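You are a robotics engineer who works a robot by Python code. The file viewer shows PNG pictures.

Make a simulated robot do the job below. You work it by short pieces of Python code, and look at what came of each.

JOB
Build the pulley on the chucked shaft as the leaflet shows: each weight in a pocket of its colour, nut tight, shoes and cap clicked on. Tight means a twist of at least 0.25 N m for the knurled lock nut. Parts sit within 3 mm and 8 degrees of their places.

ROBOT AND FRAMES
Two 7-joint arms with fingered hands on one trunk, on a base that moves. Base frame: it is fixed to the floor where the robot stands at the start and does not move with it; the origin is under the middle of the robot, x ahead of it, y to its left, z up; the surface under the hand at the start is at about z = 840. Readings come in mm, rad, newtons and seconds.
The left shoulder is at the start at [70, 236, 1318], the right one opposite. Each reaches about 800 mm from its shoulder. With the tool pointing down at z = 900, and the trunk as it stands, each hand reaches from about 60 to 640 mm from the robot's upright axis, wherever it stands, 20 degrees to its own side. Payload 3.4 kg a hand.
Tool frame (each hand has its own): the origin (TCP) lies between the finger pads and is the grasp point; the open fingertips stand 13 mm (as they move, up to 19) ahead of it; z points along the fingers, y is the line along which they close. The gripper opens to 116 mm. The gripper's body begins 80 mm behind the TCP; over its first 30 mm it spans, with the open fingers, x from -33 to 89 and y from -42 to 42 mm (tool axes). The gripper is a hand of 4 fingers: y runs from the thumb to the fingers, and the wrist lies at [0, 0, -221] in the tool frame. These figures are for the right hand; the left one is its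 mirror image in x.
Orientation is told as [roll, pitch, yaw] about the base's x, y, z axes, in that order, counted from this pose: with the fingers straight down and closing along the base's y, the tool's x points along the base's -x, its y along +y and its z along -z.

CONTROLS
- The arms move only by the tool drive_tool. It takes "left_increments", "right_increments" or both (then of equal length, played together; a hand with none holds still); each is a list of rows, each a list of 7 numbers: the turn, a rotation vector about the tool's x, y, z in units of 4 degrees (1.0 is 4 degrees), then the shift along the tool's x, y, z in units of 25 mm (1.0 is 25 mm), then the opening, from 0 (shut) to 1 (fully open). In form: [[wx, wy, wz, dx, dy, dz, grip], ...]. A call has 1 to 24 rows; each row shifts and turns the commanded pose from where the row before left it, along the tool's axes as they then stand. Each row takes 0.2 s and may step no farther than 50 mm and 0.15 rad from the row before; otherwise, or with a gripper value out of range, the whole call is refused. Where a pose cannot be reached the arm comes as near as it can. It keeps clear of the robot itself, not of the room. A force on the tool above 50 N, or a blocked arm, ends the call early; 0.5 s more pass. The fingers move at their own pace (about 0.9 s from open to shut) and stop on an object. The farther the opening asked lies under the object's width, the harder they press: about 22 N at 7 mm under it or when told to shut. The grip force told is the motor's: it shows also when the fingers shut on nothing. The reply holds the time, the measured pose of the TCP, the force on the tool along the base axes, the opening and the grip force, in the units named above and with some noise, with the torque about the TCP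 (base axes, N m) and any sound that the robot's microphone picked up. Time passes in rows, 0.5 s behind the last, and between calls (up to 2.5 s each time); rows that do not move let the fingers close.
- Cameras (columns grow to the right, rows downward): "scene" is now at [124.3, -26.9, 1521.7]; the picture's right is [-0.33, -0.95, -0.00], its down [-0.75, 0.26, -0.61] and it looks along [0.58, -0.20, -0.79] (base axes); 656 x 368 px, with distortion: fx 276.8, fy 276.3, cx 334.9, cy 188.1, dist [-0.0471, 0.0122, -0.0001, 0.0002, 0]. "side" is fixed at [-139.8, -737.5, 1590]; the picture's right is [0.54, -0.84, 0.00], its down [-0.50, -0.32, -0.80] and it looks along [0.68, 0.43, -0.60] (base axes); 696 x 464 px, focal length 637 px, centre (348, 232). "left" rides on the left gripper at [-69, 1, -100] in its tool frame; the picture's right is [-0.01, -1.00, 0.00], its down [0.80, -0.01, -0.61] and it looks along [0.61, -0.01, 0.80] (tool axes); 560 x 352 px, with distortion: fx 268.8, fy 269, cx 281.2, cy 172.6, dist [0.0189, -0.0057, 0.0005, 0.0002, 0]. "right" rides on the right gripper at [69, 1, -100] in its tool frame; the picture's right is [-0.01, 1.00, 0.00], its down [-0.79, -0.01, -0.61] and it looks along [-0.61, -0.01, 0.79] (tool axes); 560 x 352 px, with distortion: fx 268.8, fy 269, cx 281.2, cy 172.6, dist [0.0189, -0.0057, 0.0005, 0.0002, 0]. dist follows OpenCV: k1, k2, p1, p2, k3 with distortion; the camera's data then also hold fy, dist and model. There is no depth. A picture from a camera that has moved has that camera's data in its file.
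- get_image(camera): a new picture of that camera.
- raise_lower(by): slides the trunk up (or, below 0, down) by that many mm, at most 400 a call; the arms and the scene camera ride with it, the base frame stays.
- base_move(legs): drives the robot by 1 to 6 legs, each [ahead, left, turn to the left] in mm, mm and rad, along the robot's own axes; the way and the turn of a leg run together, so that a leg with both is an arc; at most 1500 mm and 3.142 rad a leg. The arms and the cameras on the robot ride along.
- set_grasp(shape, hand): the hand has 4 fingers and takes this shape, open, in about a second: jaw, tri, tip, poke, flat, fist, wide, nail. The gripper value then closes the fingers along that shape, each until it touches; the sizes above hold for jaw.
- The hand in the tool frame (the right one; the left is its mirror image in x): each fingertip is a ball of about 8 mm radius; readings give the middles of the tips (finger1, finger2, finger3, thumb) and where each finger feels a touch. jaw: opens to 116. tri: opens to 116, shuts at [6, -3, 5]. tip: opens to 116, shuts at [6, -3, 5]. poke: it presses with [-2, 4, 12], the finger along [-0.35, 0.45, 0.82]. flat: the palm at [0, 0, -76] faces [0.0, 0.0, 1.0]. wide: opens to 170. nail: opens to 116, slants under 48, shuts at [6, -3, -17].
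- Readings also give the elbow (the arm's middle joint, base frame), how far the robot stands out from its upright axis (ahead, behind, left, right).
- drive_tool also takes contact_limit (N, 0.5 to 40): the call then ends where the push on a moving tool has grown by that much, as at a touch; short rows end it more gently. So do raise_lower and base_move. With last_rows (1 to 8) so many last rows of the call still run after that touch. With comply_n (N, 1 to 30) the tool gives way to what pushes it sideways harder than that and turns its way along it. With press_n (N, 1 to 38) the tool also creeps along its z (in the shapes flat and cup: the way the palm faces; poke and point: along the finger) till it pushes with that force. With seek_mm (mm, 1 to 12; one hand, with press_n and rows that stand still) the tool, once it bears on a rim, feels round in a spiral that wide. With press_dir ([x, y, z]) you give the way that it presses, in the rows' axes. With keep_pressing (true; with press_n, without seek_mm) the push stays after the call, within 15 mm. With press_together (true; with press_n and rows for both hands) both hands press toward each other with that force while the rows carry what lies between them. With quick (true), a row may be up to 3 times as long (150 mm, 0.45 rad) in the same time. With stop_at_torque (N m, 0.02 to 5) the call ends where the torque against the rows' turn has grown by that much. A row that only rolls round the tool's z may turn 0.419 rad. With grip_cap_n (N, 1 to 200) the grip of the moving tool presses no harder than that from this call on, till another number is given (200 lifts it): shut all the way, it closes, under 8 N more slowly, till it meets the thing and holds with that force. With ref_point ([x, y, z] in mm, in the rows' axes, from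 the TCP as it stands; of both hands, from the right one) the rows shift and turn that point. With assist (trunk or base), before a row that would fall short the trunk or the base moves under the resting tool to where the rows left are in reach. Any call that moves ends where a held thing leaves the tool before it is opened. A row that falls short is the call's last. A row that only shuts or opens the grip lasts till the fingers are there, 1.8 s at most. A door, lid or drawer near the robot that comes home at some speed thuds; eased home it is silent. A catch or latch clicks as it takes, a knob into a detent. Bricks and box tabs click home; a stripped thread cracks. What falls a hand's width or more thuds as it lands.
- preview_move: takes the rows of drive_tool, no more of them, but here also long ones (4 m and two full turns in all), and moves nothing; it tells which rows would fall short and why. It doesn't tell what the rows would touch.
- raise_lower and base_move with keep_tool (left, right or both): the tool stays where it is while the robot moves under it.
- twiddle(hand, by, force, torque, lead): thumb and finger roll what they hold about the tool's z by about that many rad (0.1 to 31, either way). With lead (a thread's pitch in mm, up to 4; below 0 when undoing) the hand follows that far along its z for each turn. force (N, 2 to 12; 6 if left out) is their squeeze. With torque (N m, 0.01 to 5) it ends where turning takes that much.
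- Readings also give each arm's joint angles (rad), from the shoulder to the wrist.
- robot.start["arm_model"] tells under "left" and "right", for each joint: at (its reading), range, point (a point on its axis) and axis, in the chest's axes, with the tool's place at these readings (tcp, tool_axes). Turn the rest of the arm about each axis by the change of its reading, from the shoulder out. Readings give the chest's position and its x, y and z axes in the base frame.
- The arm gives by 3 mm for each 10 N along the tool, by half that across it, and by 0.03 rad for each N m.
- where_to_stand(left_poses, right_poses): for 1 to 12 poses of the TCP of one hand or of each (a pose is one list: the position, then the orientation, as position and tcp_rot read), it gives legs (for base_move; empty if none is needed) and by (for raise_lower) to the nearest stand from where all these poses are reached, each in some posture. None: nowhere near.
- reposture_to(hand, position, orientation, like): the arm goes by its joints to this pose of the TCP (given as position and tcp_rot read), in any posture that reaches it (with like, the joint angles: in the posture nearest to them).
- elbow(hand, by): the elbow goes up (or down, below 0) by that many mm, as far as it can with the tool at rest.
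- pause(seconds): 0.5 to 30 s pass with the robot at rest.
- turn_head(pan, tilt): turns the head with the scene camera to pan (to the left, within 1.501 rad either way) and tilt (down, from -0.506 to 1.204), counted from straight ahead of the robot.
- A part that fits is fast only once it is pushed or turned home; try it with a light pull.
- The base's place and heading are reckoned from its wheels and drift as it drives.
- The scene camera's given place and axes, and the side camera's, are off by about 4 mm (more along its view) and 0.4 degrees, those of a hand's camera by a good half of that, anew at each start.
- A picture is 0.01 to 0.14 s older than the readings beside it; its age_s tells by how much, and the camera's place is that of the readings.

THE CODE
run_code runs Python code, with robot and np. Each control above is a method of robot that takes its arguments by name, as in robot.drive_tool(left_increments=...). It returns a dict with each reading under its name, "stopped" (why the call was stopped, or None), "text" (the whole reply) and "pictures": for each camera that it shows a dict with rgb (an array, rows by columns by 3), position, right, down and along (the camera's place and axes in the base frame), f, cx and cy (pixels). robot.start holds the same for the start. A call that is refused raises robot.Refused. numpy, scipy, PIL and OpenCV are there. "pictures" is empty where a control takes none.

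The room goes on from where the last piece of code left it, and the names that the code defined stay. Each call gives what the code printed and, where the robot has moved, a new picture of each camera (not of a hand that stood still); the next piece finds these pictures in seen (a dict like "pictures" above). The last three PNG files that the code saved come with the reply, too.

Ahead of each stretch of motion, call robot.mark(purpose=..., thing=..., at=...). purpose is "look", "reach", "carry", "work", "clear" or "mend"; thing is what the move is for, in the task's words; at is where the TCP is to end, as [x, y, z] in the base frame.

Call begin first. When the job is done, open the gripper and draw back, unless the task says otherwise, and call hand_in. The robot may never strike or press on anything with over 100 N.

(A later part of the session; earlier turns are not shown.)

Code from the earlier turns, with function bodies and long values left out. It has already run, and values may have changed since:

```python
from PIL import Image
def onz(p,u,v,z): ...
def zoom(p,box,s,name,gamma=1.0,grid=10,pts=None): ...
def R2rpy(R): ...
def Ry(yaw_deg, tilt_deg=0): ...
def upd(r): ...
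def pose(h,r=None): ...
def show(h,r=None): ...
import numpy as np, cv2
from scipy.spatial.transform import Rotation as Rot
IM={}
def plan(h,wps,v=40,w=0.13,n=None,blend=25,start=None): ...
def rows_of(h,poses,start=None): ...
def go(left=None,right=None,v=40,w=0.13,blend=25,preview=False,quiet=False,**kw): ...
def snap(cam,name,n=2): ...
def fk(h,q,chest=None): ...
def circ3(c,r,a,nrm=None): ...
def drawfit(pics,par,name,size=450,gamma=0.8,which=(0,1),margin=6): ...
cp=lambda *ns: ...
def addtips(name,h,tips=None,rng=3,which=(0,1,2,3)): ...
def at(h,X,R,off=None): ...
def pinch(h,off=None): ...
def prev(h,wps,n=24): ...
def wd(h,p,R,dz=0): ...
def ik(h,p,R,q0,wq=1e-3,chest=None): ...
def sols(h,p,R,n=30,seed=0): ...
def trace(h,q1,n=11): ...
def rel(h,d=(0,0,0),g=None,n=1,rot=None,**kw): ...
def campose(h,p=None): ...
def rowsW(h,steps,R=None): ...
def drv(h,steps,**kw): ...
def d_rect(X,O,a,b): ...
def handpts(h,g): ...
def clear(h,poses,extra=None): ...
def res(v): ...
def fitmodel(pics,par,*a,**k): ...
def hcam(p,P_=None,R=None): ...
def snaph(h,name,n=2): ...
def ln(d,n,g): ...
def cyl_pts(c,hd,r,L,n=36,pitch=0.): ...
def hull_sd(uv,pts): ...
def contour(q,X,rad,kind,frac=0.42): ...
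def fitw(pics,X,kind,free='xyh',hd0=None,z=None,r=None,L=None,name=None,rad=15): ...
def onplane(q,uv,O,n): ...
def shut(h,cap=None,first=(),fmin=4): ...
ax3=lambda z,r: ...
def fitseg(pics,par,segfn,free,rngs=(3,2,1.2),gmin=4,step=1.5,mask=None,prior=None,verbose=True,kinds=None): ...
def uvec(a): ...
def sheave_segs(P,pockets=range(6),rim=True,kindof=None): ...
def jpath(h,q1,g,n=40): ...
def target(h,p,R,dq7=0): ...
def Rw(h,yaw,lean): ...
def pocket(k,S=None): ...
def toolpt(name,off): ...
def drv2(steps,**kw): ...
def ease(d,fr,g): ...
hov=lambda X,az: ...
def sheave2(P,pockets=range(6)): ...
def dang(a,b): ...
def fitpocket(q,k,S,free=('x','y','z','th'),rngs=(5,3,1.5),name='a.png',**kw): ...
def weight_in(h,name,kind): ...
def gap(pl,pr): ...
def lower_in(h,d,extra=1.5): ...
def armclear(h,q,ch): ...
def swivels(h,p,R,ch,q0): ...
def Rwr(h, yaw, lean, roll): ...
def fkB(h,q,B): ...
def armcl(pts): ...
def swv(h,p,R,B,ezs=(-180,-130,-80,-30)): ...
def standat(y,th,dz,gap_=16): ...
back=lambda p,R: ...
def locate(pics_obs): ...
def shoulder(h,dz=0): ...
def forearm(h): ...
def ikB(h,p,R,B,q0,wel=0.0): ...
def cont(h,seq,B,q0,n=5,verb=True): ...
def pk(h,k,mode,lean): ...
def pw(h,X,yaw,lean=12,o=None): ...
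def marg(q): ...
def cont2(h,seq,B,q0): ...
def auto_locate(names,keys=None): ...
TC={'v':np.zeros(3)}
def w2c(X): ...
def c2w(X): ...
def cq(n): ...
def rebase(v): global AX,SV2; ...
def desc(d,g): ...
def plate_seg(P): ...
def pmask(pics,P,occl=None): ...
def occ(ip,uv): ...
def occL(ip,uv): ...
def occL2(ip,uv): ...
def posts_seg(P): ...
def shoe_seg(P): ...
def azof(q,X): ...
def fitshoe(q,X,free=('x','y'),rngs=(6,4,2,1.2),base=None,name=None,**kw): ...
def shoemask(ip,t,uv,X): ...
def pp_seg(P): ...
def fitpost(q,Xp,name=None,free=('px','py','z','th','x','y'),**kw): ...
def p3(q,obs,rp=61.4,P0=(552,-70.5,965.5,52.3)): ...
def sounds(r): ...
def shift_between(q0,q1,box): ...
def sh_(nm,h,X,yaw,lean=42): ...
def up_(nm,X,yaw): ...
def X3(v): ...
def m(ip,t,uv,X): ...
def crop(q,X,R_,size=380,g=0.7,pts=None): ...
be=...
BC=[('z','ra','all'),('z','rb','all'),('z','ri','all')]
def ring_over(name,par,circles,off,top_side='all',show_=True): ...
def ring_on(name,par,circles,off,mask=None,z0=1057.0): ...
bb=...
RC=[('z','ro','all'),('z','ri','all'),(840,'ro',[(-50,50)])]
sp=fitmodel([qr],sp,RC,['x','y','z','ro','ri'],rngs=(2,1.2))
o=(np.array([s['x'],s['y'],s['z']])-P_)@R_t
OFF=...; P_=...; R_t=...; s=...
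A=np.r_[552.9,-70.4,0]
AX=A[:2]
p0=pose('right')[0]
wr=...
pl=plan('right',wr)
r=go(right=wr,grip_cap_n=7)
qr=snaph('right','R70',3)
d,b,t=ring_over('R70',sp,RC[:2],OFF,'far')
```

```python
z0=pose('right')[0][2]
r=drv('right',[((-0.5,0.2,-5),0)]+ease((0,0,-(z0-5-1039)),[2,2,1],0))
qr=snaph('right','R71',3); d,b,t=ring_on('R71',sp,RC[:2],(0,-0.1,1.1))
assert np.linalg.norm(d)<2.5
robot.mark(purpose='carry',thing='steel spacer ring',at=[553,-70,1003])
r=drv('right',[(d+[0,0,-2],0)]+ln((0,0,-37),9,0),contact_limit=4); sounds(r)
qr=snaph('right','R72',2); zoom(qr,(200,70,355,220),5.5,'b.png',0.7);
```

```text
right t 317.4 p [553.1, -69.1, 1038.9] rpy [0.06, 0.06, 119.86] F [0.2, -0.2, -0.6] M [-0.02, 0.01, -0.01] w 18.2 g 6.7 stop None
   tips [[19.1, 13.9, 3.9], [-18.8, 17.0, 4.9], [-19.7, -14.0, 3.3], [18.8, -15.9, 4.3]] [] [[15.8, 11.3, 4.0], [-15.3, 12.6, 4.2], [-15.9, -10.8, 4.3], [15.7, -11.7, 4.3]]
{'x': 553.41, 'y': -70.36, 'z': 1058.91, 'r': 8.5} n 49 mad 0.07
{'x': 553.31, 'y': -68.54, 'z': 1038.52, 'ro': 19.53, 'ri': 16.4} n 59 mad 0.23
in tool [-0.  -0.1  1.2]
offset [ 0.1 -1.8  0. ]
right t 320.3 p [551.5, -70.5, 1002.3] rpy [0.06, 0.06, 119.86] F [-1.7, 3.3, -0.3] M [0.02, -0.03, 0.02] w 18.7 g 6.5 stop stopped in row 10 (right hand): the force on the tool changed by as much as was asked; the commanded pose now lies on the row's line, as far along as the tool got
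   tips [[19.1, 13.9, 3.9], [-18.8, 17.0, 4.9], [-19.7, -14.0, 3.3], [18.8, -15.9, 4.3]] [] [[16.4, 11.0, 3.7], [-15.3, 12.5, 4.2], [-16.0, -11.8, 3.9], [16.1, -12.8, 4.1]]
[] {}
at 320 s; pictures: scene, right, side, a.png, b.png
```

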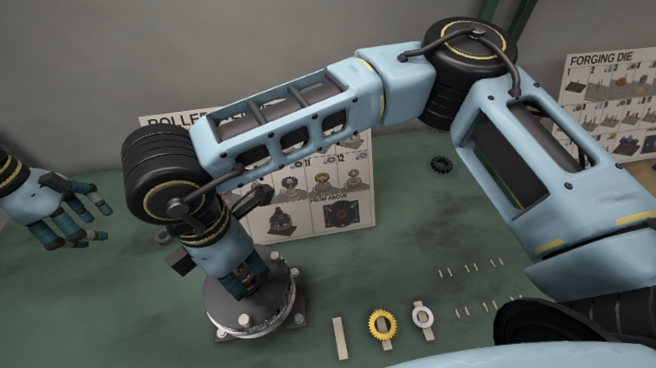

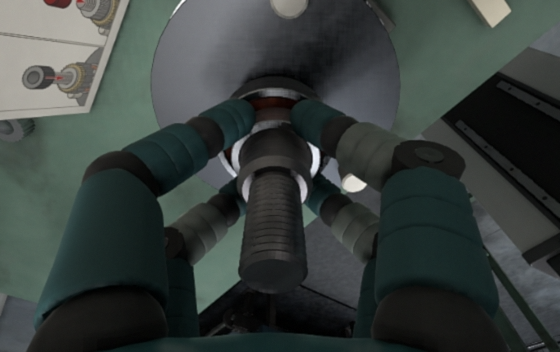

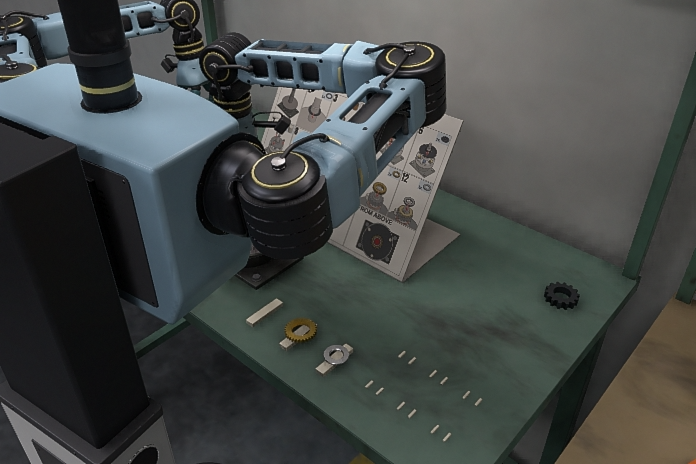

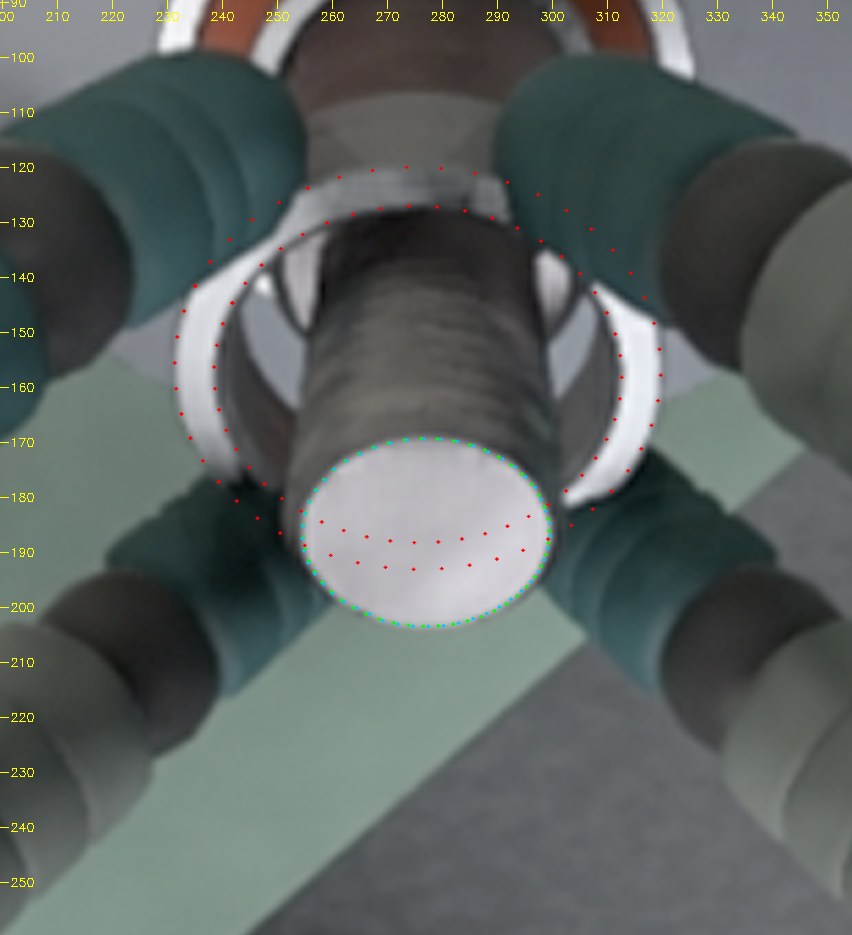

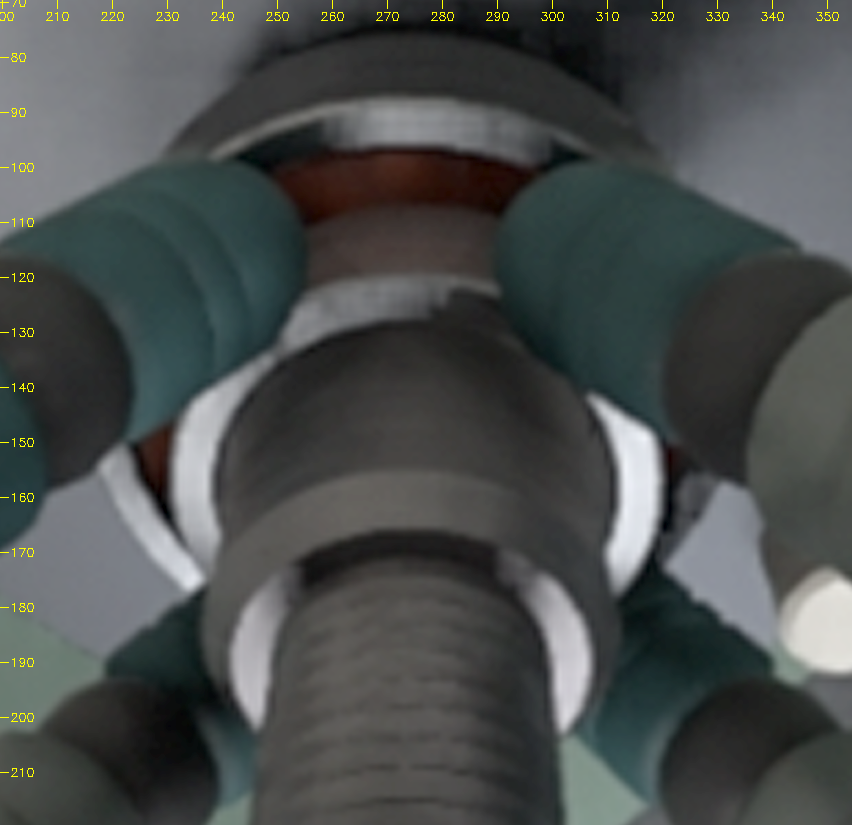

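```python
robot.mark(purpose='clear',thing='steel spacer ring',at=(pose('right')[0]+[0,0,19]).round().tolist())
r=drv('right',[((0,0,0),0.45),((0,0.5,7),0.45),((0,0,12),0.45)]); sounds(r)
qr=snaph('right','R73',2)
bb=fitmodel([qr],dict(sp,x=AX[0],y=AX[1],z=1001.5),RC[:2],['x','y','z'],rngs=(3,2,1.2),mask=lambda ip,uv:abs(uv[0]-276)<34 and uv[1]>125); zoom(qr,(200,70,355,220),5.5,'b.png',0.7,pts=bb['_draw'][0])
p0=pose('right')[0]
wr=[(p0+uvec(300)*60+[0,0,2],None,0.45),((655,-420,985),Ry(108),0.6),((745,-592,925),Ry(100),0.6),((754,-602,892),Ry(100),0.6,25)]
clear('right',plan('right',wr)); r=go(right=wr,preview=True); assert r['text'].startswith('every')
robot.mark(purpose='reach',thing='black sprocket',at=[754,-602,855])
r=go(right=wr)
qr=snaph('right','R74',3)
SC=[('z','ri','all')]
sk=fitmodel([qr],dict(x=754,y=-602,z=854,ri=16),SC,['x','y'],rngs=(7,4,2),gmin=2); sk=fitmodel([qr],sk,SC,['x','y','ri'],rngs=(2,1.2),gmin=2)
zoom(qr,(205,45,350,185),6,'a.png',0.6,pts=sk['_draw'][0]);
```

```text
right t 322.3 p [551.9, -71.2, 1022.5] rpy [0.06, 0.06, 119.86] F [0.7, -0.4, 0.0] M [0.05, 0.01, 0.01] w 52.5 g 0.0 stop None
   tips [[19.6, 34.9, 3.9], [-18.5, 34.2, 4.5], [-19.1, -35.1, 4.1], [18.4, -34.4, 4.2]] [] None
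[] {}
{'x': 553.32, 'y': -71.89, 'z': 1002.99, 'ro': 19.53, 'ri': 16.4} n 48 mad 0.11
right clear {'leaf': 20, 'shaft': 11, 'table': 39, 'disc': 35, 'wall': 97} wrist dist 326 511
17 rows; every row is in reach
right fingertips at the last pose, as now bent (base frame): [[726.0, -626.0, 885.0], [719.0, -588.0, 885.0], [787.0, -576.0, 885.0], [793.0, -614.0, 885.0]]
right t 327.0 p [753.7, -600.3, 890.3] rpy [-0.06, 0.23, 100.21] F [-0.7, -0.2, -0.5] M [0.01, -0.03, 0.03] w 68.0 g 0.1 stop None
   err [-0.3  1.7 -1.7] [-0.22, -0.1, 0.21] tips [[19.0, 41.9, 4.0], [-18.8, 43.3, 3.4], [-19.6, -43.5, 3.6], [18.9, -43.3, 3.9]] q [1.497, 1.105, -1.756, 1.213, -1.515, 1.321, -0.07]
["right joints allow a turn about the tool's z of: [2.967, -2.793]"]
{'x': 753.88, 'y': -601.82, 'z': 854.0, 'ri': 16.0} n 48 mad 1.24
{'x': 754.18, 'y': -602.48, 'z': 854.0, 'ri': 15.32} n 48 mad 0.05
at 327 s; pictures: scene, right, side, b.png, a.png
```

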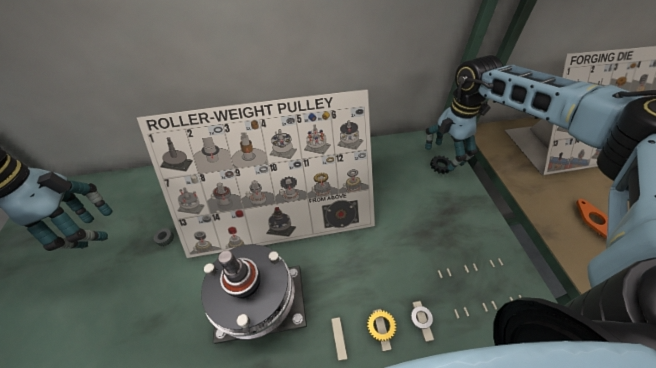

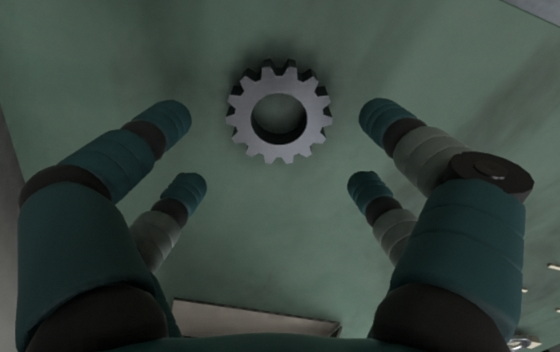

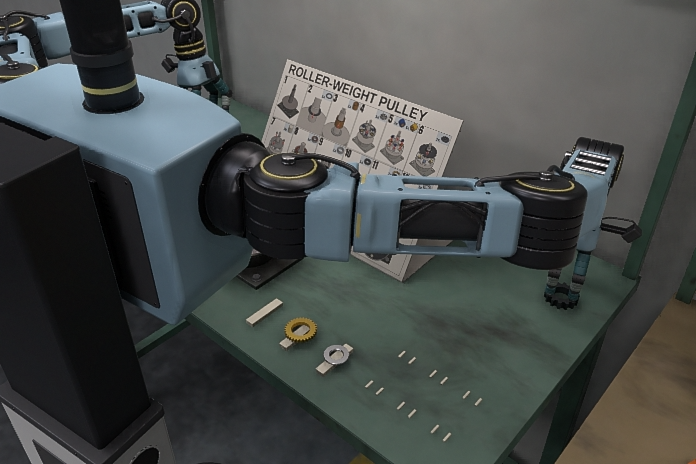

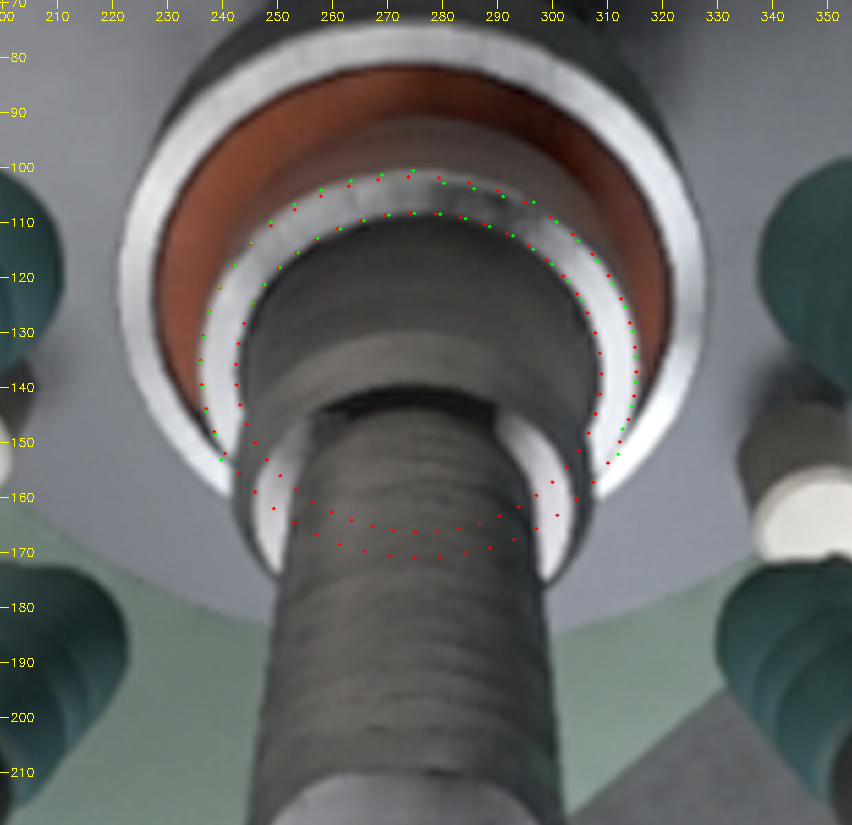

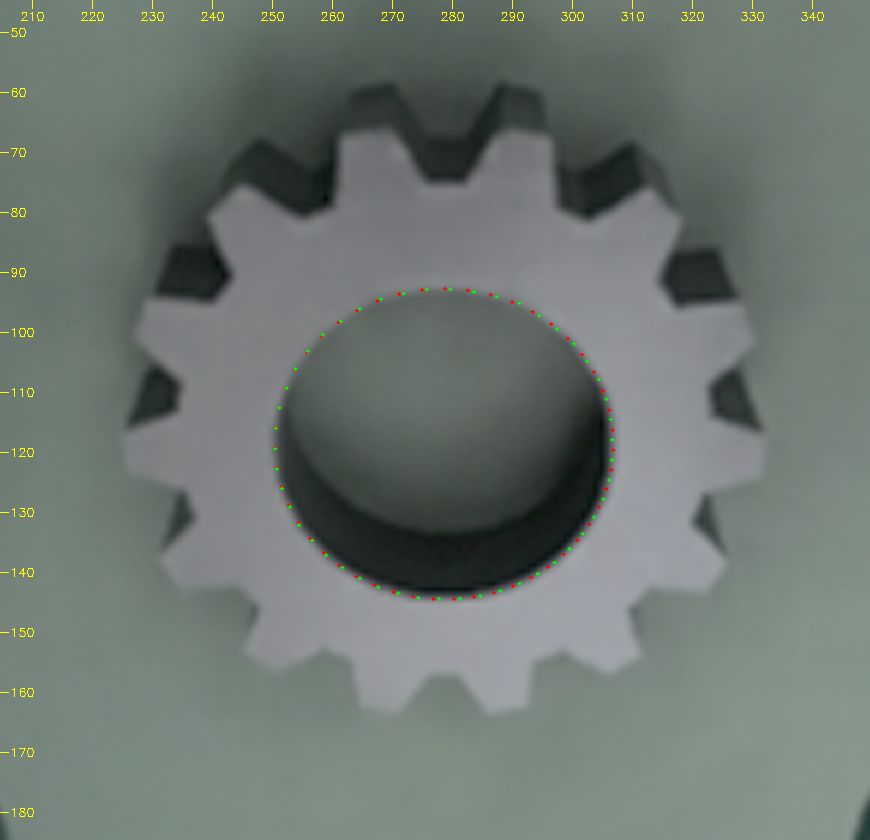

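```python
d=np.array([sk['x'],sk['y'],854.8])-toolpt('R74',(0,0,0)); print(d)
r=drv('right',desc(d,0.6))
qr=snaph('right','R75',2); s=fitmodel([qr],sk,SC,['x','y','z'],rngs=(6,3,1.2),gmin=2); P_,R_t=IM['R75']['tool']; o=(np.array([s['x'],s['y'],s['z']])-P_)@R_t; print('in tool',o)
if np.abs(o[:2]).max()<3.5 and o[2]<3.0:
    r=shut('right',cap=20,first=[((0,0,0),0.48)],fmin=12)
    qr=snaph('right','R76',2); c=toolpt('R76',(0,0,o[2])); s=fitmodel([qr],dict(s,x=c[0],y=c[1],z=c[2]),SC,['x','y','z'],rngs=(4,2,1.2),gmin=2); P_,R_t=IM['R76']['tool']; OFF=(np.array([s['x'],s['y'],s['z']])-P_)@R_t; print('in tool',OFF)
zoom(qr,(190,80,365,225),5.5,'a.png',0.6,pts=s['_draw'][0]);
```

```text
[ -0.8  -2.2 -35.7]
right t 328.3 p [756.7, -602.7, 854.8] rpy [0.23, -0.06, 100.21] F [0.8, -0.4, -0.3] M [-0.02, 0.03, 0.02] w 68.0 g 0.0 stop None
   tips [[19.0, 41.9, 4.0], [-18.8, 43.3, 3.4], [-19.6, -43.5, 3.6], [18.9, -43.3, 3.9]] [] None
{'x': 754.61, 'y': -602.81, 'z': 852.79, 'ri': 15.32} n 48 mad 0.06
in tool [0.  1.7 2.1]
right t 329.8 p [756.3, -602.8, 854.4] rpy [0.23, -0.11, 100.21] F [-0.7, -0.5, 0.6] M [0.03, 0.02, 0.01] w 41.3 g 20.3 stop None
   tips [[18.8, 28.7, 3.7], [-18.8, 28.3, 4.6], [-20.1, -28.3, 3.5], [17.9, -27.0, 3.7]] [] [[16.3, 24.3, 4.0], [-14.1, 24.4, 4.1], [-16.3, -24.0, 3.7], [15.3, -23.5, 4.3]]
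{'x': 755.86, 'y': -602.69, 'z': 853.34, 'ri': 15.32} n 48 mad 0.05
in tool [0.2 0.  1.2]
at 330 s; pictures: scene, right, side, a.png
```

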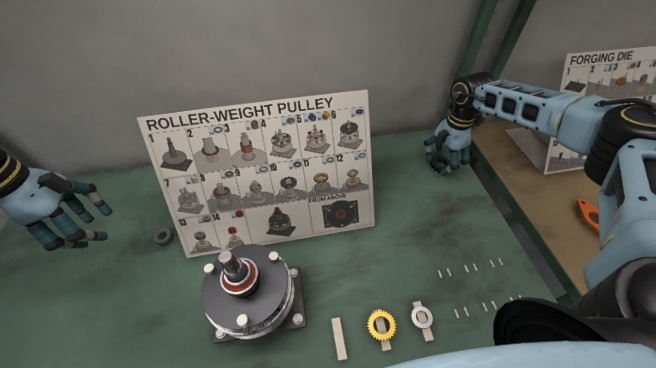

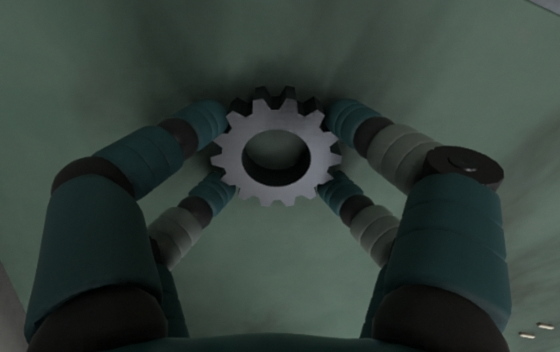

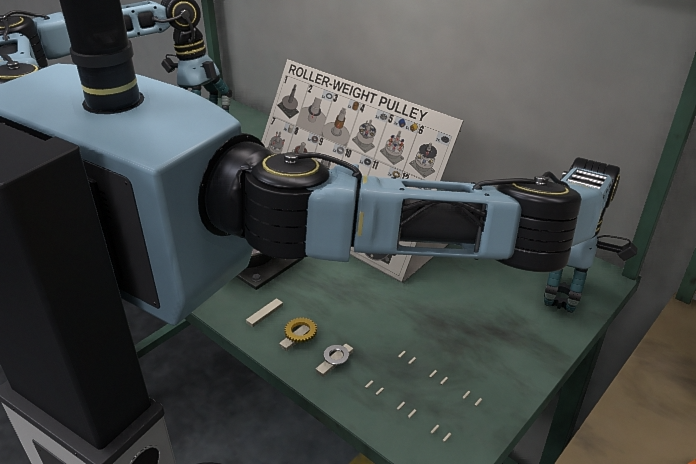

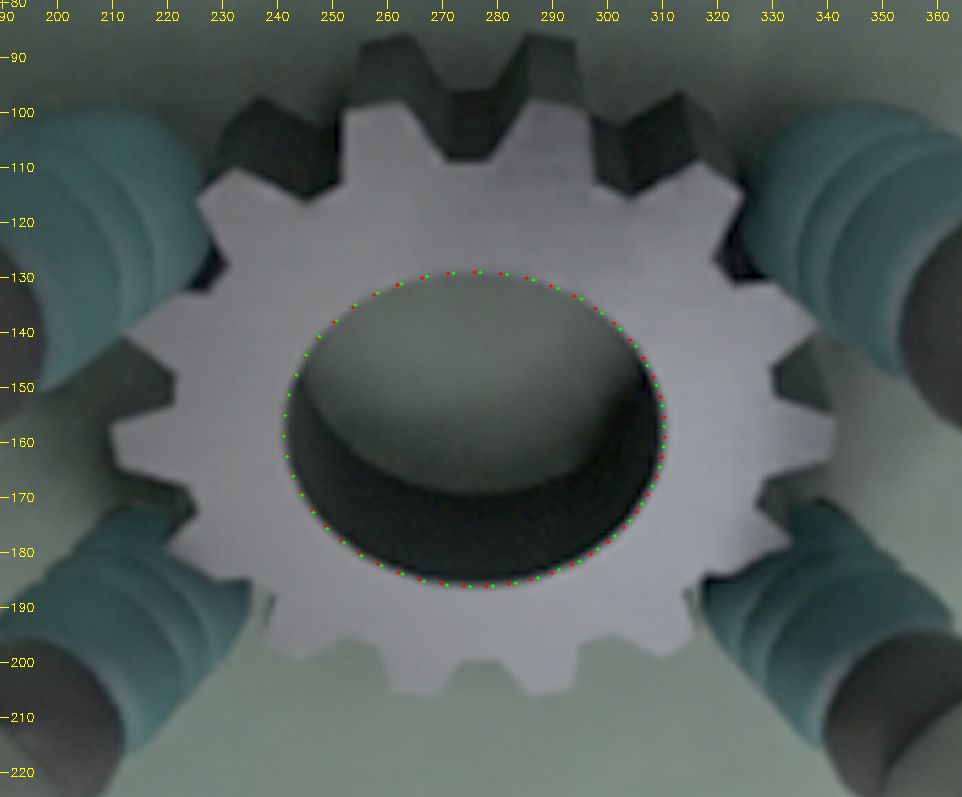

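```python
p0=pose('right')[0]
wr=[(p0+[-4,2,40],None,None,25),((670,-490,975),None,None),((600,-320,1060),Ry(110),None),(A+[8,-70,1081],Ry(120),None),(A+[0,0,1078],Ry(120),None,25)]
pl=plan('right',wr); clear('right',[(p,R,0.36) for p,R,g in pl]); print([(round(np.linalg.norm(p[:2]-AX)),round(p[2]-14.5)) for p,R,g in pl][-8:])
r=go(right=wr,preview=True); assert r['text'].startswith('every')
robot.mark(purpose='carry',thing='black sprocket',at=(A+[0,0,1016]).round().tolist())
r=go(right=wr)
qr=snaph('right','R77',3); d,b,t=ring_over('R77',sk,SC,OFF,'far'); d-=uvec(120)*0.7
assert np.linalg.norm(d)<4.5
z0=pose('right')[0][2]
r=drv('right',[(d+[0,0,-4],0)]+ease((0,0,-(z0-4-1039.5)),[2,2,1],0))
qr=snaph('right','R78',3); d,b,t=ring_on('R78',sk,SC,OFF)
```

```text
right clear {'leaf': 57, 'shaft': 11, 'table': 14, 'disc': 92, 'wall': 103} wrist dist 307 517
[(196, 1052), (157, 1057), (118, 1061), (83, 1065), (54, 1066), (28, 1065), (8, 1064), (0, 1064)]
20 rows; every row is in reach
right fingertips at the last pose, as now bent (base frame): [[537.0, -101.0, 1073.0], [518.0, -68.0, 1073.0], [566.0, -40.0, 1073.0], [584.0, -73.0, 1073.0]]
right t 335.3 p [551.9, -68.9, 1076.5] rpy [-0.17, 0.06, 120.03] F [0.3, 0.3, -2.1] M [0.0, 0.0, 0.01] w 41.2 g 19.8 stop None
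   err [-1.   1.5 -1.5] [0.04, -0.18, 0.03] tips [[18.8, 28.7, 3.7], [-18.9, 27.2, 4.1], [-20.1, -28.3, 3.5], [17.9, -27.0, 3.7]] q [1.885, 0.119, -1.517, 1.833, -1.251, 1.576, 1.204]
["right joints allow a turn about the tool's z of: [2.618, -4.189]"]
{'x': 552.98, 'y': -68.84, 'z': 1075.88, 'ri': 15.32} n 48 mad 0.11
{'x': 553.43, 'y': -69.77, 'z': 1057.3, 'r': 8.5} n 24 mad 0.26
in tool [ 0.3 -0.1  0.8]
offset [ 0.4 -0.9  0. ]
right t 336.8 p [550.7, -73.6, 1038.5] rpy [-0.17, 0.17, 120.03] F [0.5, -0.4, -1.2] M [0.01, 0.01, 0.01] w 41.2 g 19.9 stop None
   tips [[18.8, 28.7, 3.7], [-18.9, 27.2, 4.1], [-20.1, -28.3, 3.5], [17.9, -27.0, 3.7]] [] [[15.8, 24.0, 4.4], [-14.5, 24.2, 3.9], [-15.4, -24.0, 3.8], [16.1, -23.1, 4.4]]
{'x': 552.31, 'y': -71.06, 'z': 1056.68, 'r': 8.5} n 49 mad 0.05
{'x': 550.92, 'y': -72.74, 'z': 1036.99, 'ri': 15.32} n 25 mad 0.09
in tool [-0.3  0.   1.8]
offset [1.4 1.7 0. ]
at 337 s; pictures: scene, right, side, a.png
```

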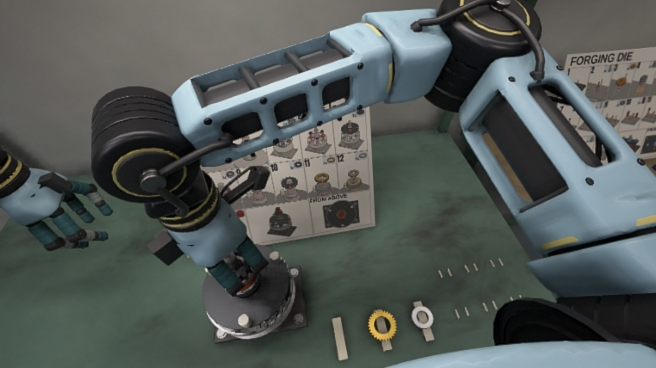

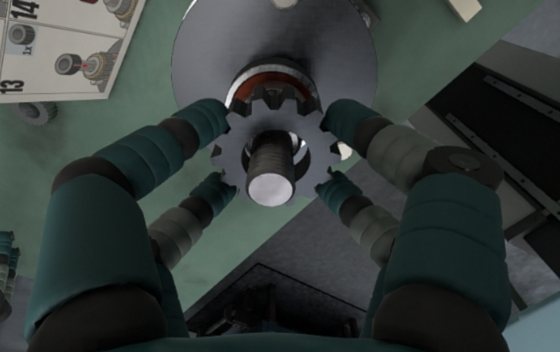

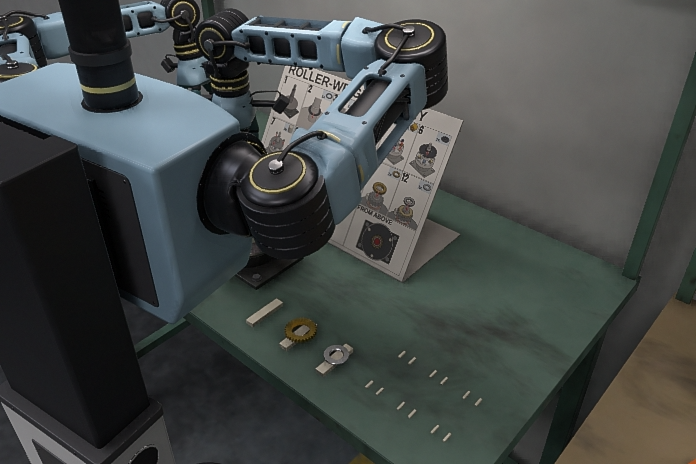

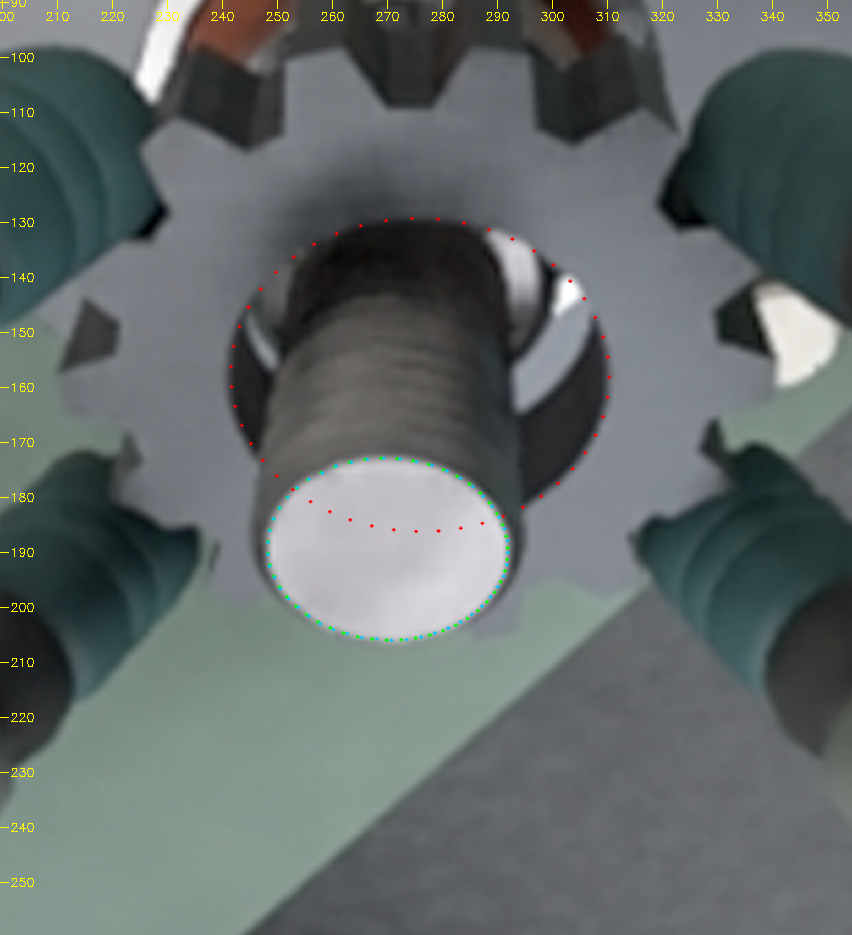

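```python
r=drv('right',[((1.2,2.0,-1),0)]+ln((0,0,-24.5),7,0),contact_limit=5); sounds(r)
qr=snaph('right','R79',2); zoom(qr,(190,70,365,230),5,'b.png',0.7);
```

```text
right t 339.3 p [552.3, -69.2, 1016.2] rpy [-0.06, 0.06, 120.03] F [-2.9, -0.7, -1.0] M [0.03, 0.05, -0.01] w 41.0 g 20.2 stop stopped in row 8 (right hand): the force on the tool changed by as much as was asked; the commanded pose now lies on the row's line, as far along as the tool got
   tips [[18.8, 28.7, 3.7], [-18.9, 27.2, 4.1], [-20.1, -28.3, 3.5], [17.7, -26.9, 4.2]] [] [[17.5, 23.8, 3.4], [-14.9, 23.5, 4.3], [-17.5, -23.7, 4.8], [16.0, -23.7, 4.1]]
[] {}
at 339 s; pictures: scene, right, side, b.png
```

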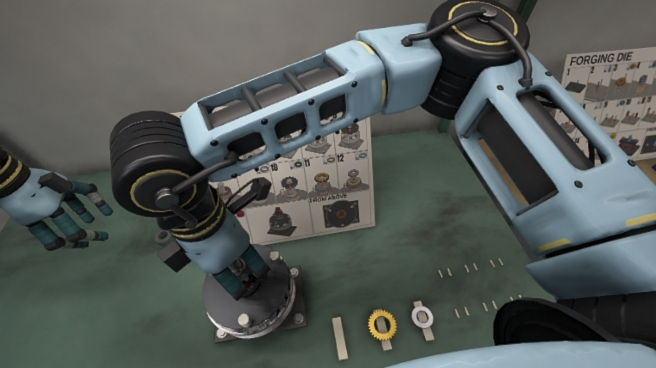

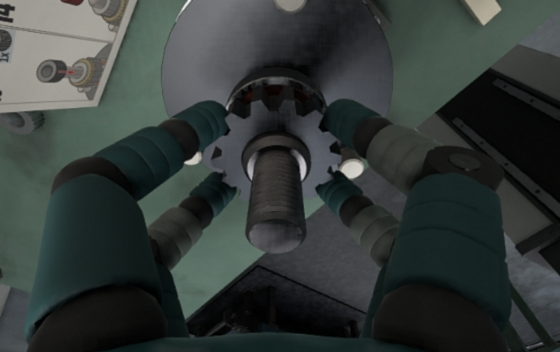

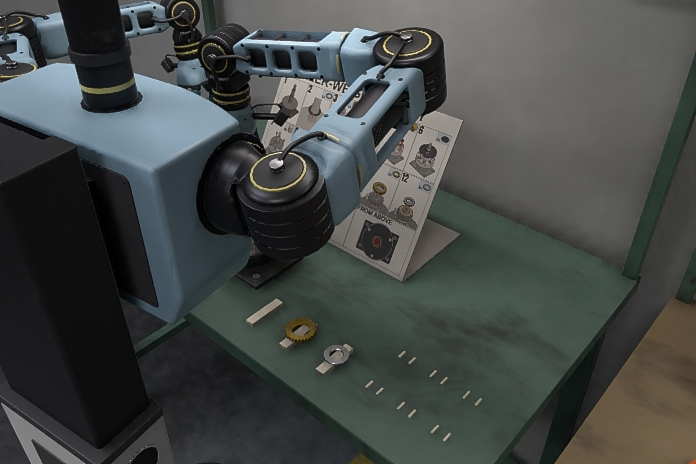

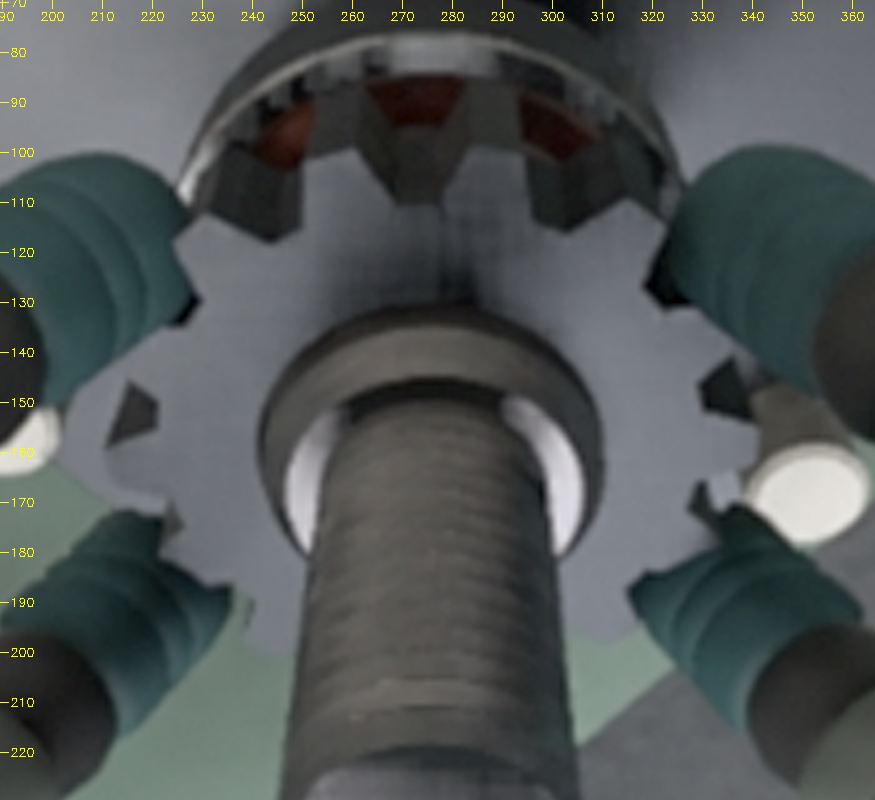

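```python
robot.mark(purpose='clear',thing='black sprocket',at=(pose('right')[0]+[0,0,19]).round().tolist())
r=drv('right',[((0,0,0),0.54),((0,0,7),0.54),((0,0,12),0.54)]); sounds(r)
qr=snaph('right','R80',2)
bb=fitmodel([qr],dict(sk,x=AX[0],y=AX[1],z=1015),SC,['x','y','z'],rngs=(3,2,1.2),mask=lambda ip,uv:abs(uv[0]-276)<27 and uv[1]>130)
GE=w2c((437.5,-281.5,853)); WA=w2c((425.2,-358.7,852))
def oldcam(n,v_old):
    q=hcam(IM[n]); vn=TC['v'].copy(); TC['v']=np.array(v_old); p=c2w(q['position']); TC['v']=vn; q['position']=w2c(p); Z=Rot.from_rotvec([0,0,vn[2]-v_old[2]]).as_matrix()
    for k in('right','down','along'): q[k]=Z@q[k]
    return q
V3=[-2.2,6.3,np.radians(0.33)]
qa=oldcam('R33',V3); qb=cq('s4a'); qc=cq('d_far'); qd=oldcam('R34',V3)
Image.fromarray(np.vstack([np.hstack([crop(q,GE,42) for q in(qa,qb,qc,qd)]),np.hstack([crop(q,WA,36) for q in(cq('s3b'),qb,qc,cq('s4c'))])])).save('a.png')
```

```text
right t 341.3 p [552.4, -70.3, 1033.8] rpy [-0.17, 0.06, 120.03] F [-0.7, -0.1, -1.0] M [-0.03, 0.01, 0.06] w 62.9 g 0.0 stop None
   tips [[18.6, 38.7, 3.8], [-19.4, 40.3, 4.1], [-19.2, -38.3, 4.2], [18.8, -40.6, 4.8]] [] None
[] {}
{'x': 553.8, 'y': -71.26, 'z': 1017.49, 'ri': 15.32} n 31 mad 0.12
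at 341 s; pictures: scene, right, side, a.png
```

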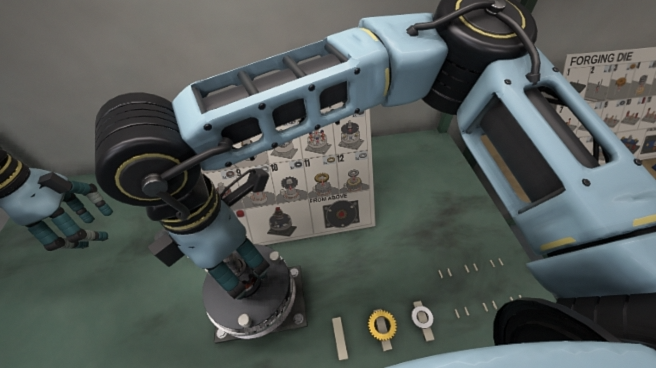

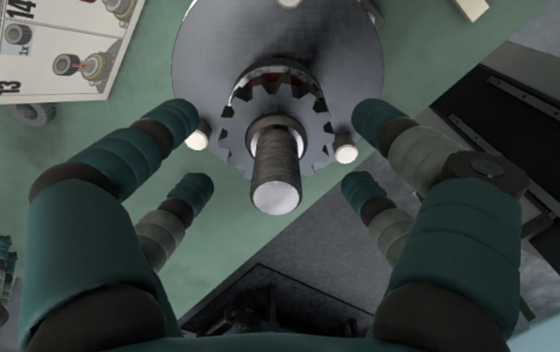

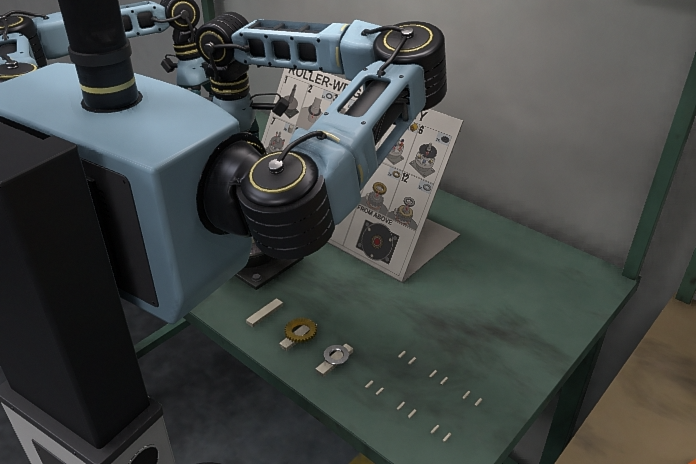

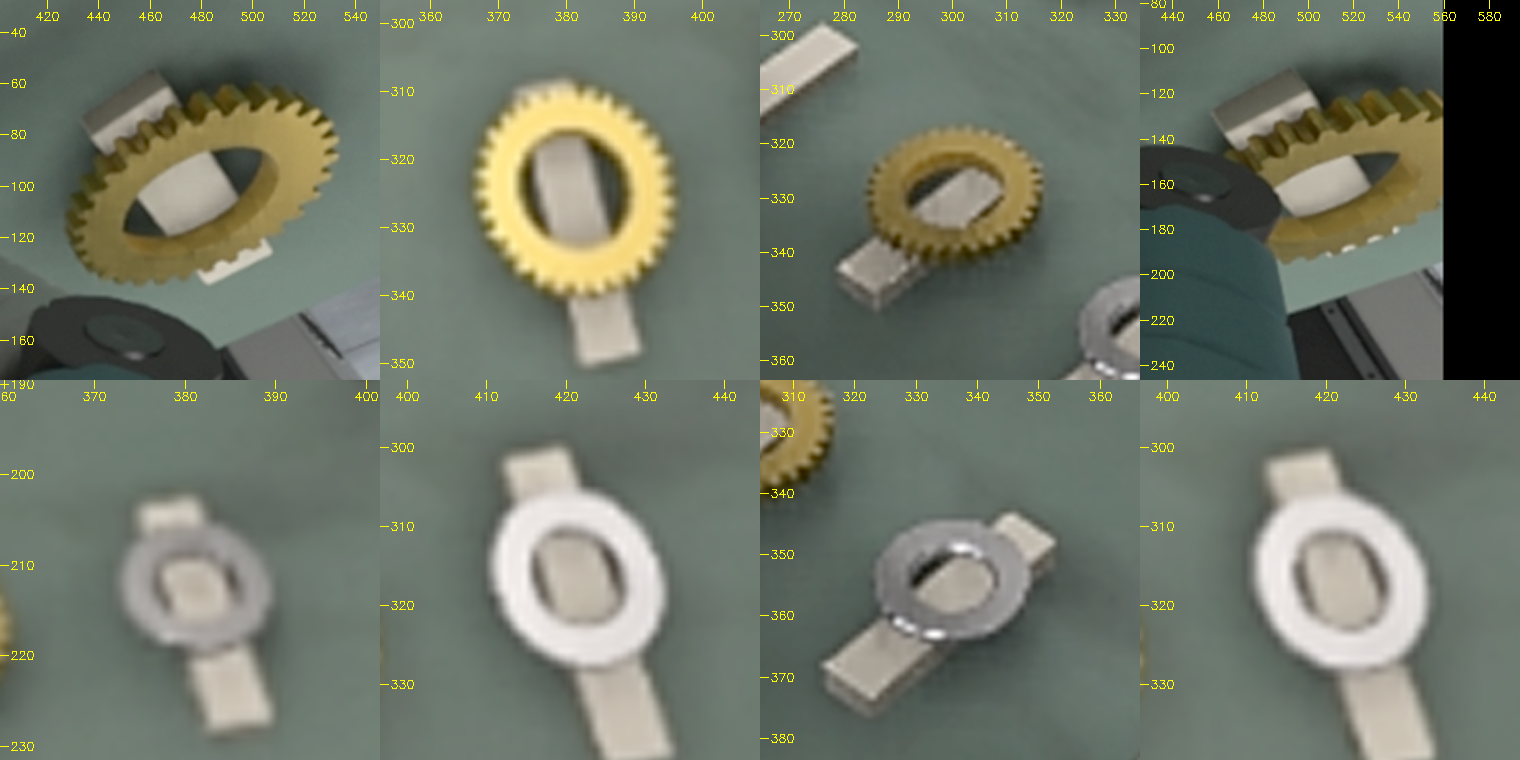

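```python
pics=[qa,qb,qc]; ge=fitmodel(pics,dict(x=GE[0],y=GE[1],z=853,ri=15.5),[('z','ri','all')],['x','y','z','ri'],rngs=(2.5,1.5,1))
pics=[cq('s3b'),qb,qc]; wa=fitmodel(pics,dict(x=WA[0],y=WA[1],z=851,ri=10.5,ro=19.5),[('z','ri','all'),('z','ro','all')],['x','y','z','ri','ro'],rngs=(2,1.5,1))
for uvs in (((374,308.5),(382,350),(391,348.5)),((411.8,301.5),(420.5,300))):
    print([onz(qb,*uv,848).round(1) for uv in uvs])
p0=pose('right')[0]
robot.mark(purpose='reach',thing='yellow gear',at=[437,-276,855])
r=go(right=[(p0+uvec(300)*62+[0,0,2],None,0.54),((560,-200,1020),Ry(135),0.54)])
r=upd(robot.raise_lower(by=115,keep_tool='both')); show('right'); show('left'); print(r['chest position'])
wr=[((470,-262,945),Ry(165),0.54),((ge['x'],ge['y'],892),Ry(171),0.54,25)]
clear('right',plan('right',wr)); r=prev('right',wr+[((ge['x'],ge['y'],854),None,None),((wa['x'],wa['y'],900),Ry(81),None),((wa['x'],wa['y'],854),None,None)])
```

```text
{'x': 439.38, 'y': -276.27, 'z': 853.57, 'ri': 14.97} n 122 mad 0.24
{'x': 426.72, 'y': -353.34, 'z': 851.26, 'ri': 10.79, 'ro': 19.66} n 287 mad 0.31
[array([ 470.3, -276.3,  848. ]), array([ 401.2, -261.5,  848. ]), array([ 398.1, -277.4,  848. ])]
[array([ 458.1, -350.6,  848. ]), array([ 455., -368.,  848.])]
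right t 342.8 p [561.5, -200.3, 1021.1] rpy [0.06, 0.06, 134.99] F [-0.2, 0.0, 0.6] M [0.0, 0.01, 0.0] w 62.9 g 0.0 stop None
   err [ 1.5 -0.3  1.1] [-0.08, 0.0, -0.01] tips [[18.6, 38.7, 3.8], [-19.4, 40.3, 4.1], [-19.2, -38.3, 4.2], [18.8, -40.6, 4.8]] q [1.782, 0.616, -1.614, 2.236, -1.391, 1.527, 0.831]
["right joints allow a turn about the tool's z of: [3.142, -3.84]"]
right t 345.1 p [561.7, -201.9, 1019.8] rpy [0.11, 0.06, 134.99] F [0.6, 0.8, -0.1] M [-0.01, -0.02, -0.03] w 62.9 g 0.0 stop None
left t 345.1 p [728.5, 172.2, 984.3] rpy [0.0, 9.91, 90.24] F [0.1, 0.2, -0.1] M [0.0, 0.01, 0.0] w 35.8 g 0.1 stop None
[240.3, -135.6, 1317.8]
right clear {'leaf': 129, 'shaft': 69, 'table': 39, 'disc': 32, 'wall': 340} wrist dist 248 303
every row is in reach
at 345 s; pictures: scene, right, side
```

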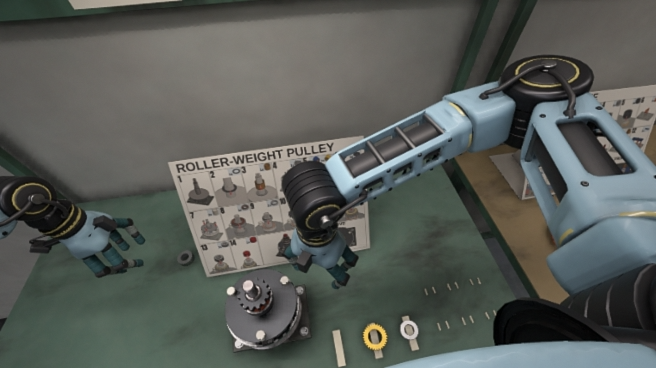

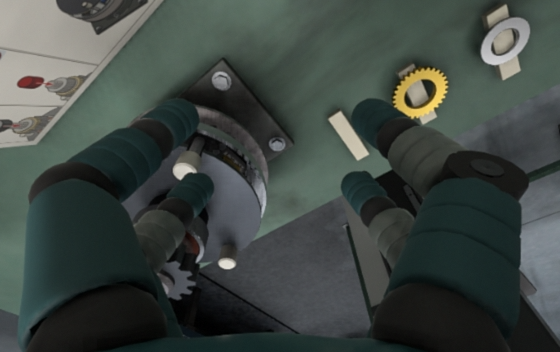

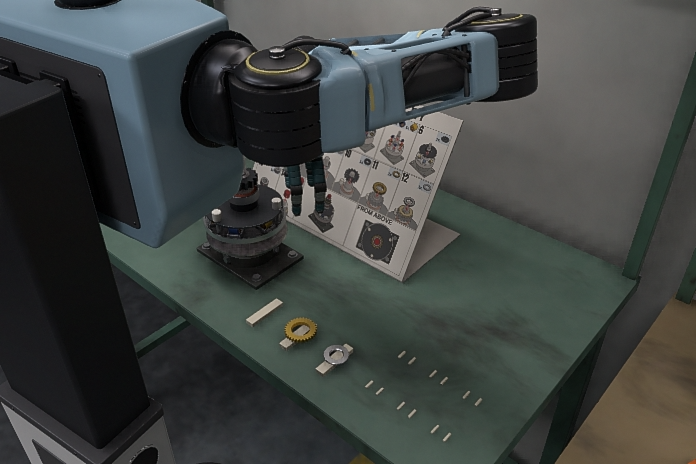

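```python
wr=[((485,-258,935),Ry(162),0.52),((ge['x'],ge['y'],890),Ry(170),0.52,25)]
clear('right',plan('right',wr)); r=go(right=wr,preview=True); assert r['text'].startswith('every')
r=go(right=wr)
qr=snaph('right','R81',3)
ge=fitmodel([qr],dict(x=ge['x'],y=ge['y'],z=853.5,ri=15.3),SC,['x','y'],rngs=(6,3,2),gmin=3); ge=fitmodel([qr],ge,SC,['x','y','ri'],rngs=(2,1.2),gmin=3)
zoom(qr,(205,30,350,195),5.5,'a.png',0.8,pts=ge['_draw'][0]);
```

```text
right clear {'leaf': 128, 'shaft': 70, 'table': 37, 'disc': 30, 'wall': 339} wrist dist 261 305
8 rows; every row is in reach
right fingertips at the last pose, as now bent (base frame): [[451.0, -316.0, 887.0], [413.0, -310.0, 887.0], [427.0, -233.0, 887.0], [465.0, -238.0, 886.0]]
right t 347.3 p [438.0, -274.7, 891.4] rpy [0.0, -0.17, 170.05] F [0.3, -0.1, 0.2] M [0.02, 0.05, -0.01] w 61.4 g 0.0 stop None
   err [-1.4  1.6  1.4] [0.03, 0.17, 0.05] tips [[19.1, 37.5, 5.5], [-19.1, 38.1, 3.8], [-19.0, -39.0, 4.9], [19.6, -39.2, 4.4]] q [1.306, 0.74, -2.281, 2.407, -2.419, 1.194, 0.52]
["right joints allow a turn about the tool's z of: [3.316, -3.84]"]
{'x': 435.47, 'y': -275.1, 'z': 853.5, 'ri': 15.3} n 48 mad 0.41
{'x': 435.36, 'y': -275.07, 'z': 853.5, 'ri': 15.51} n 48 mad 0.10
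at 347 s; pictures: scene, right, side, a.png
```

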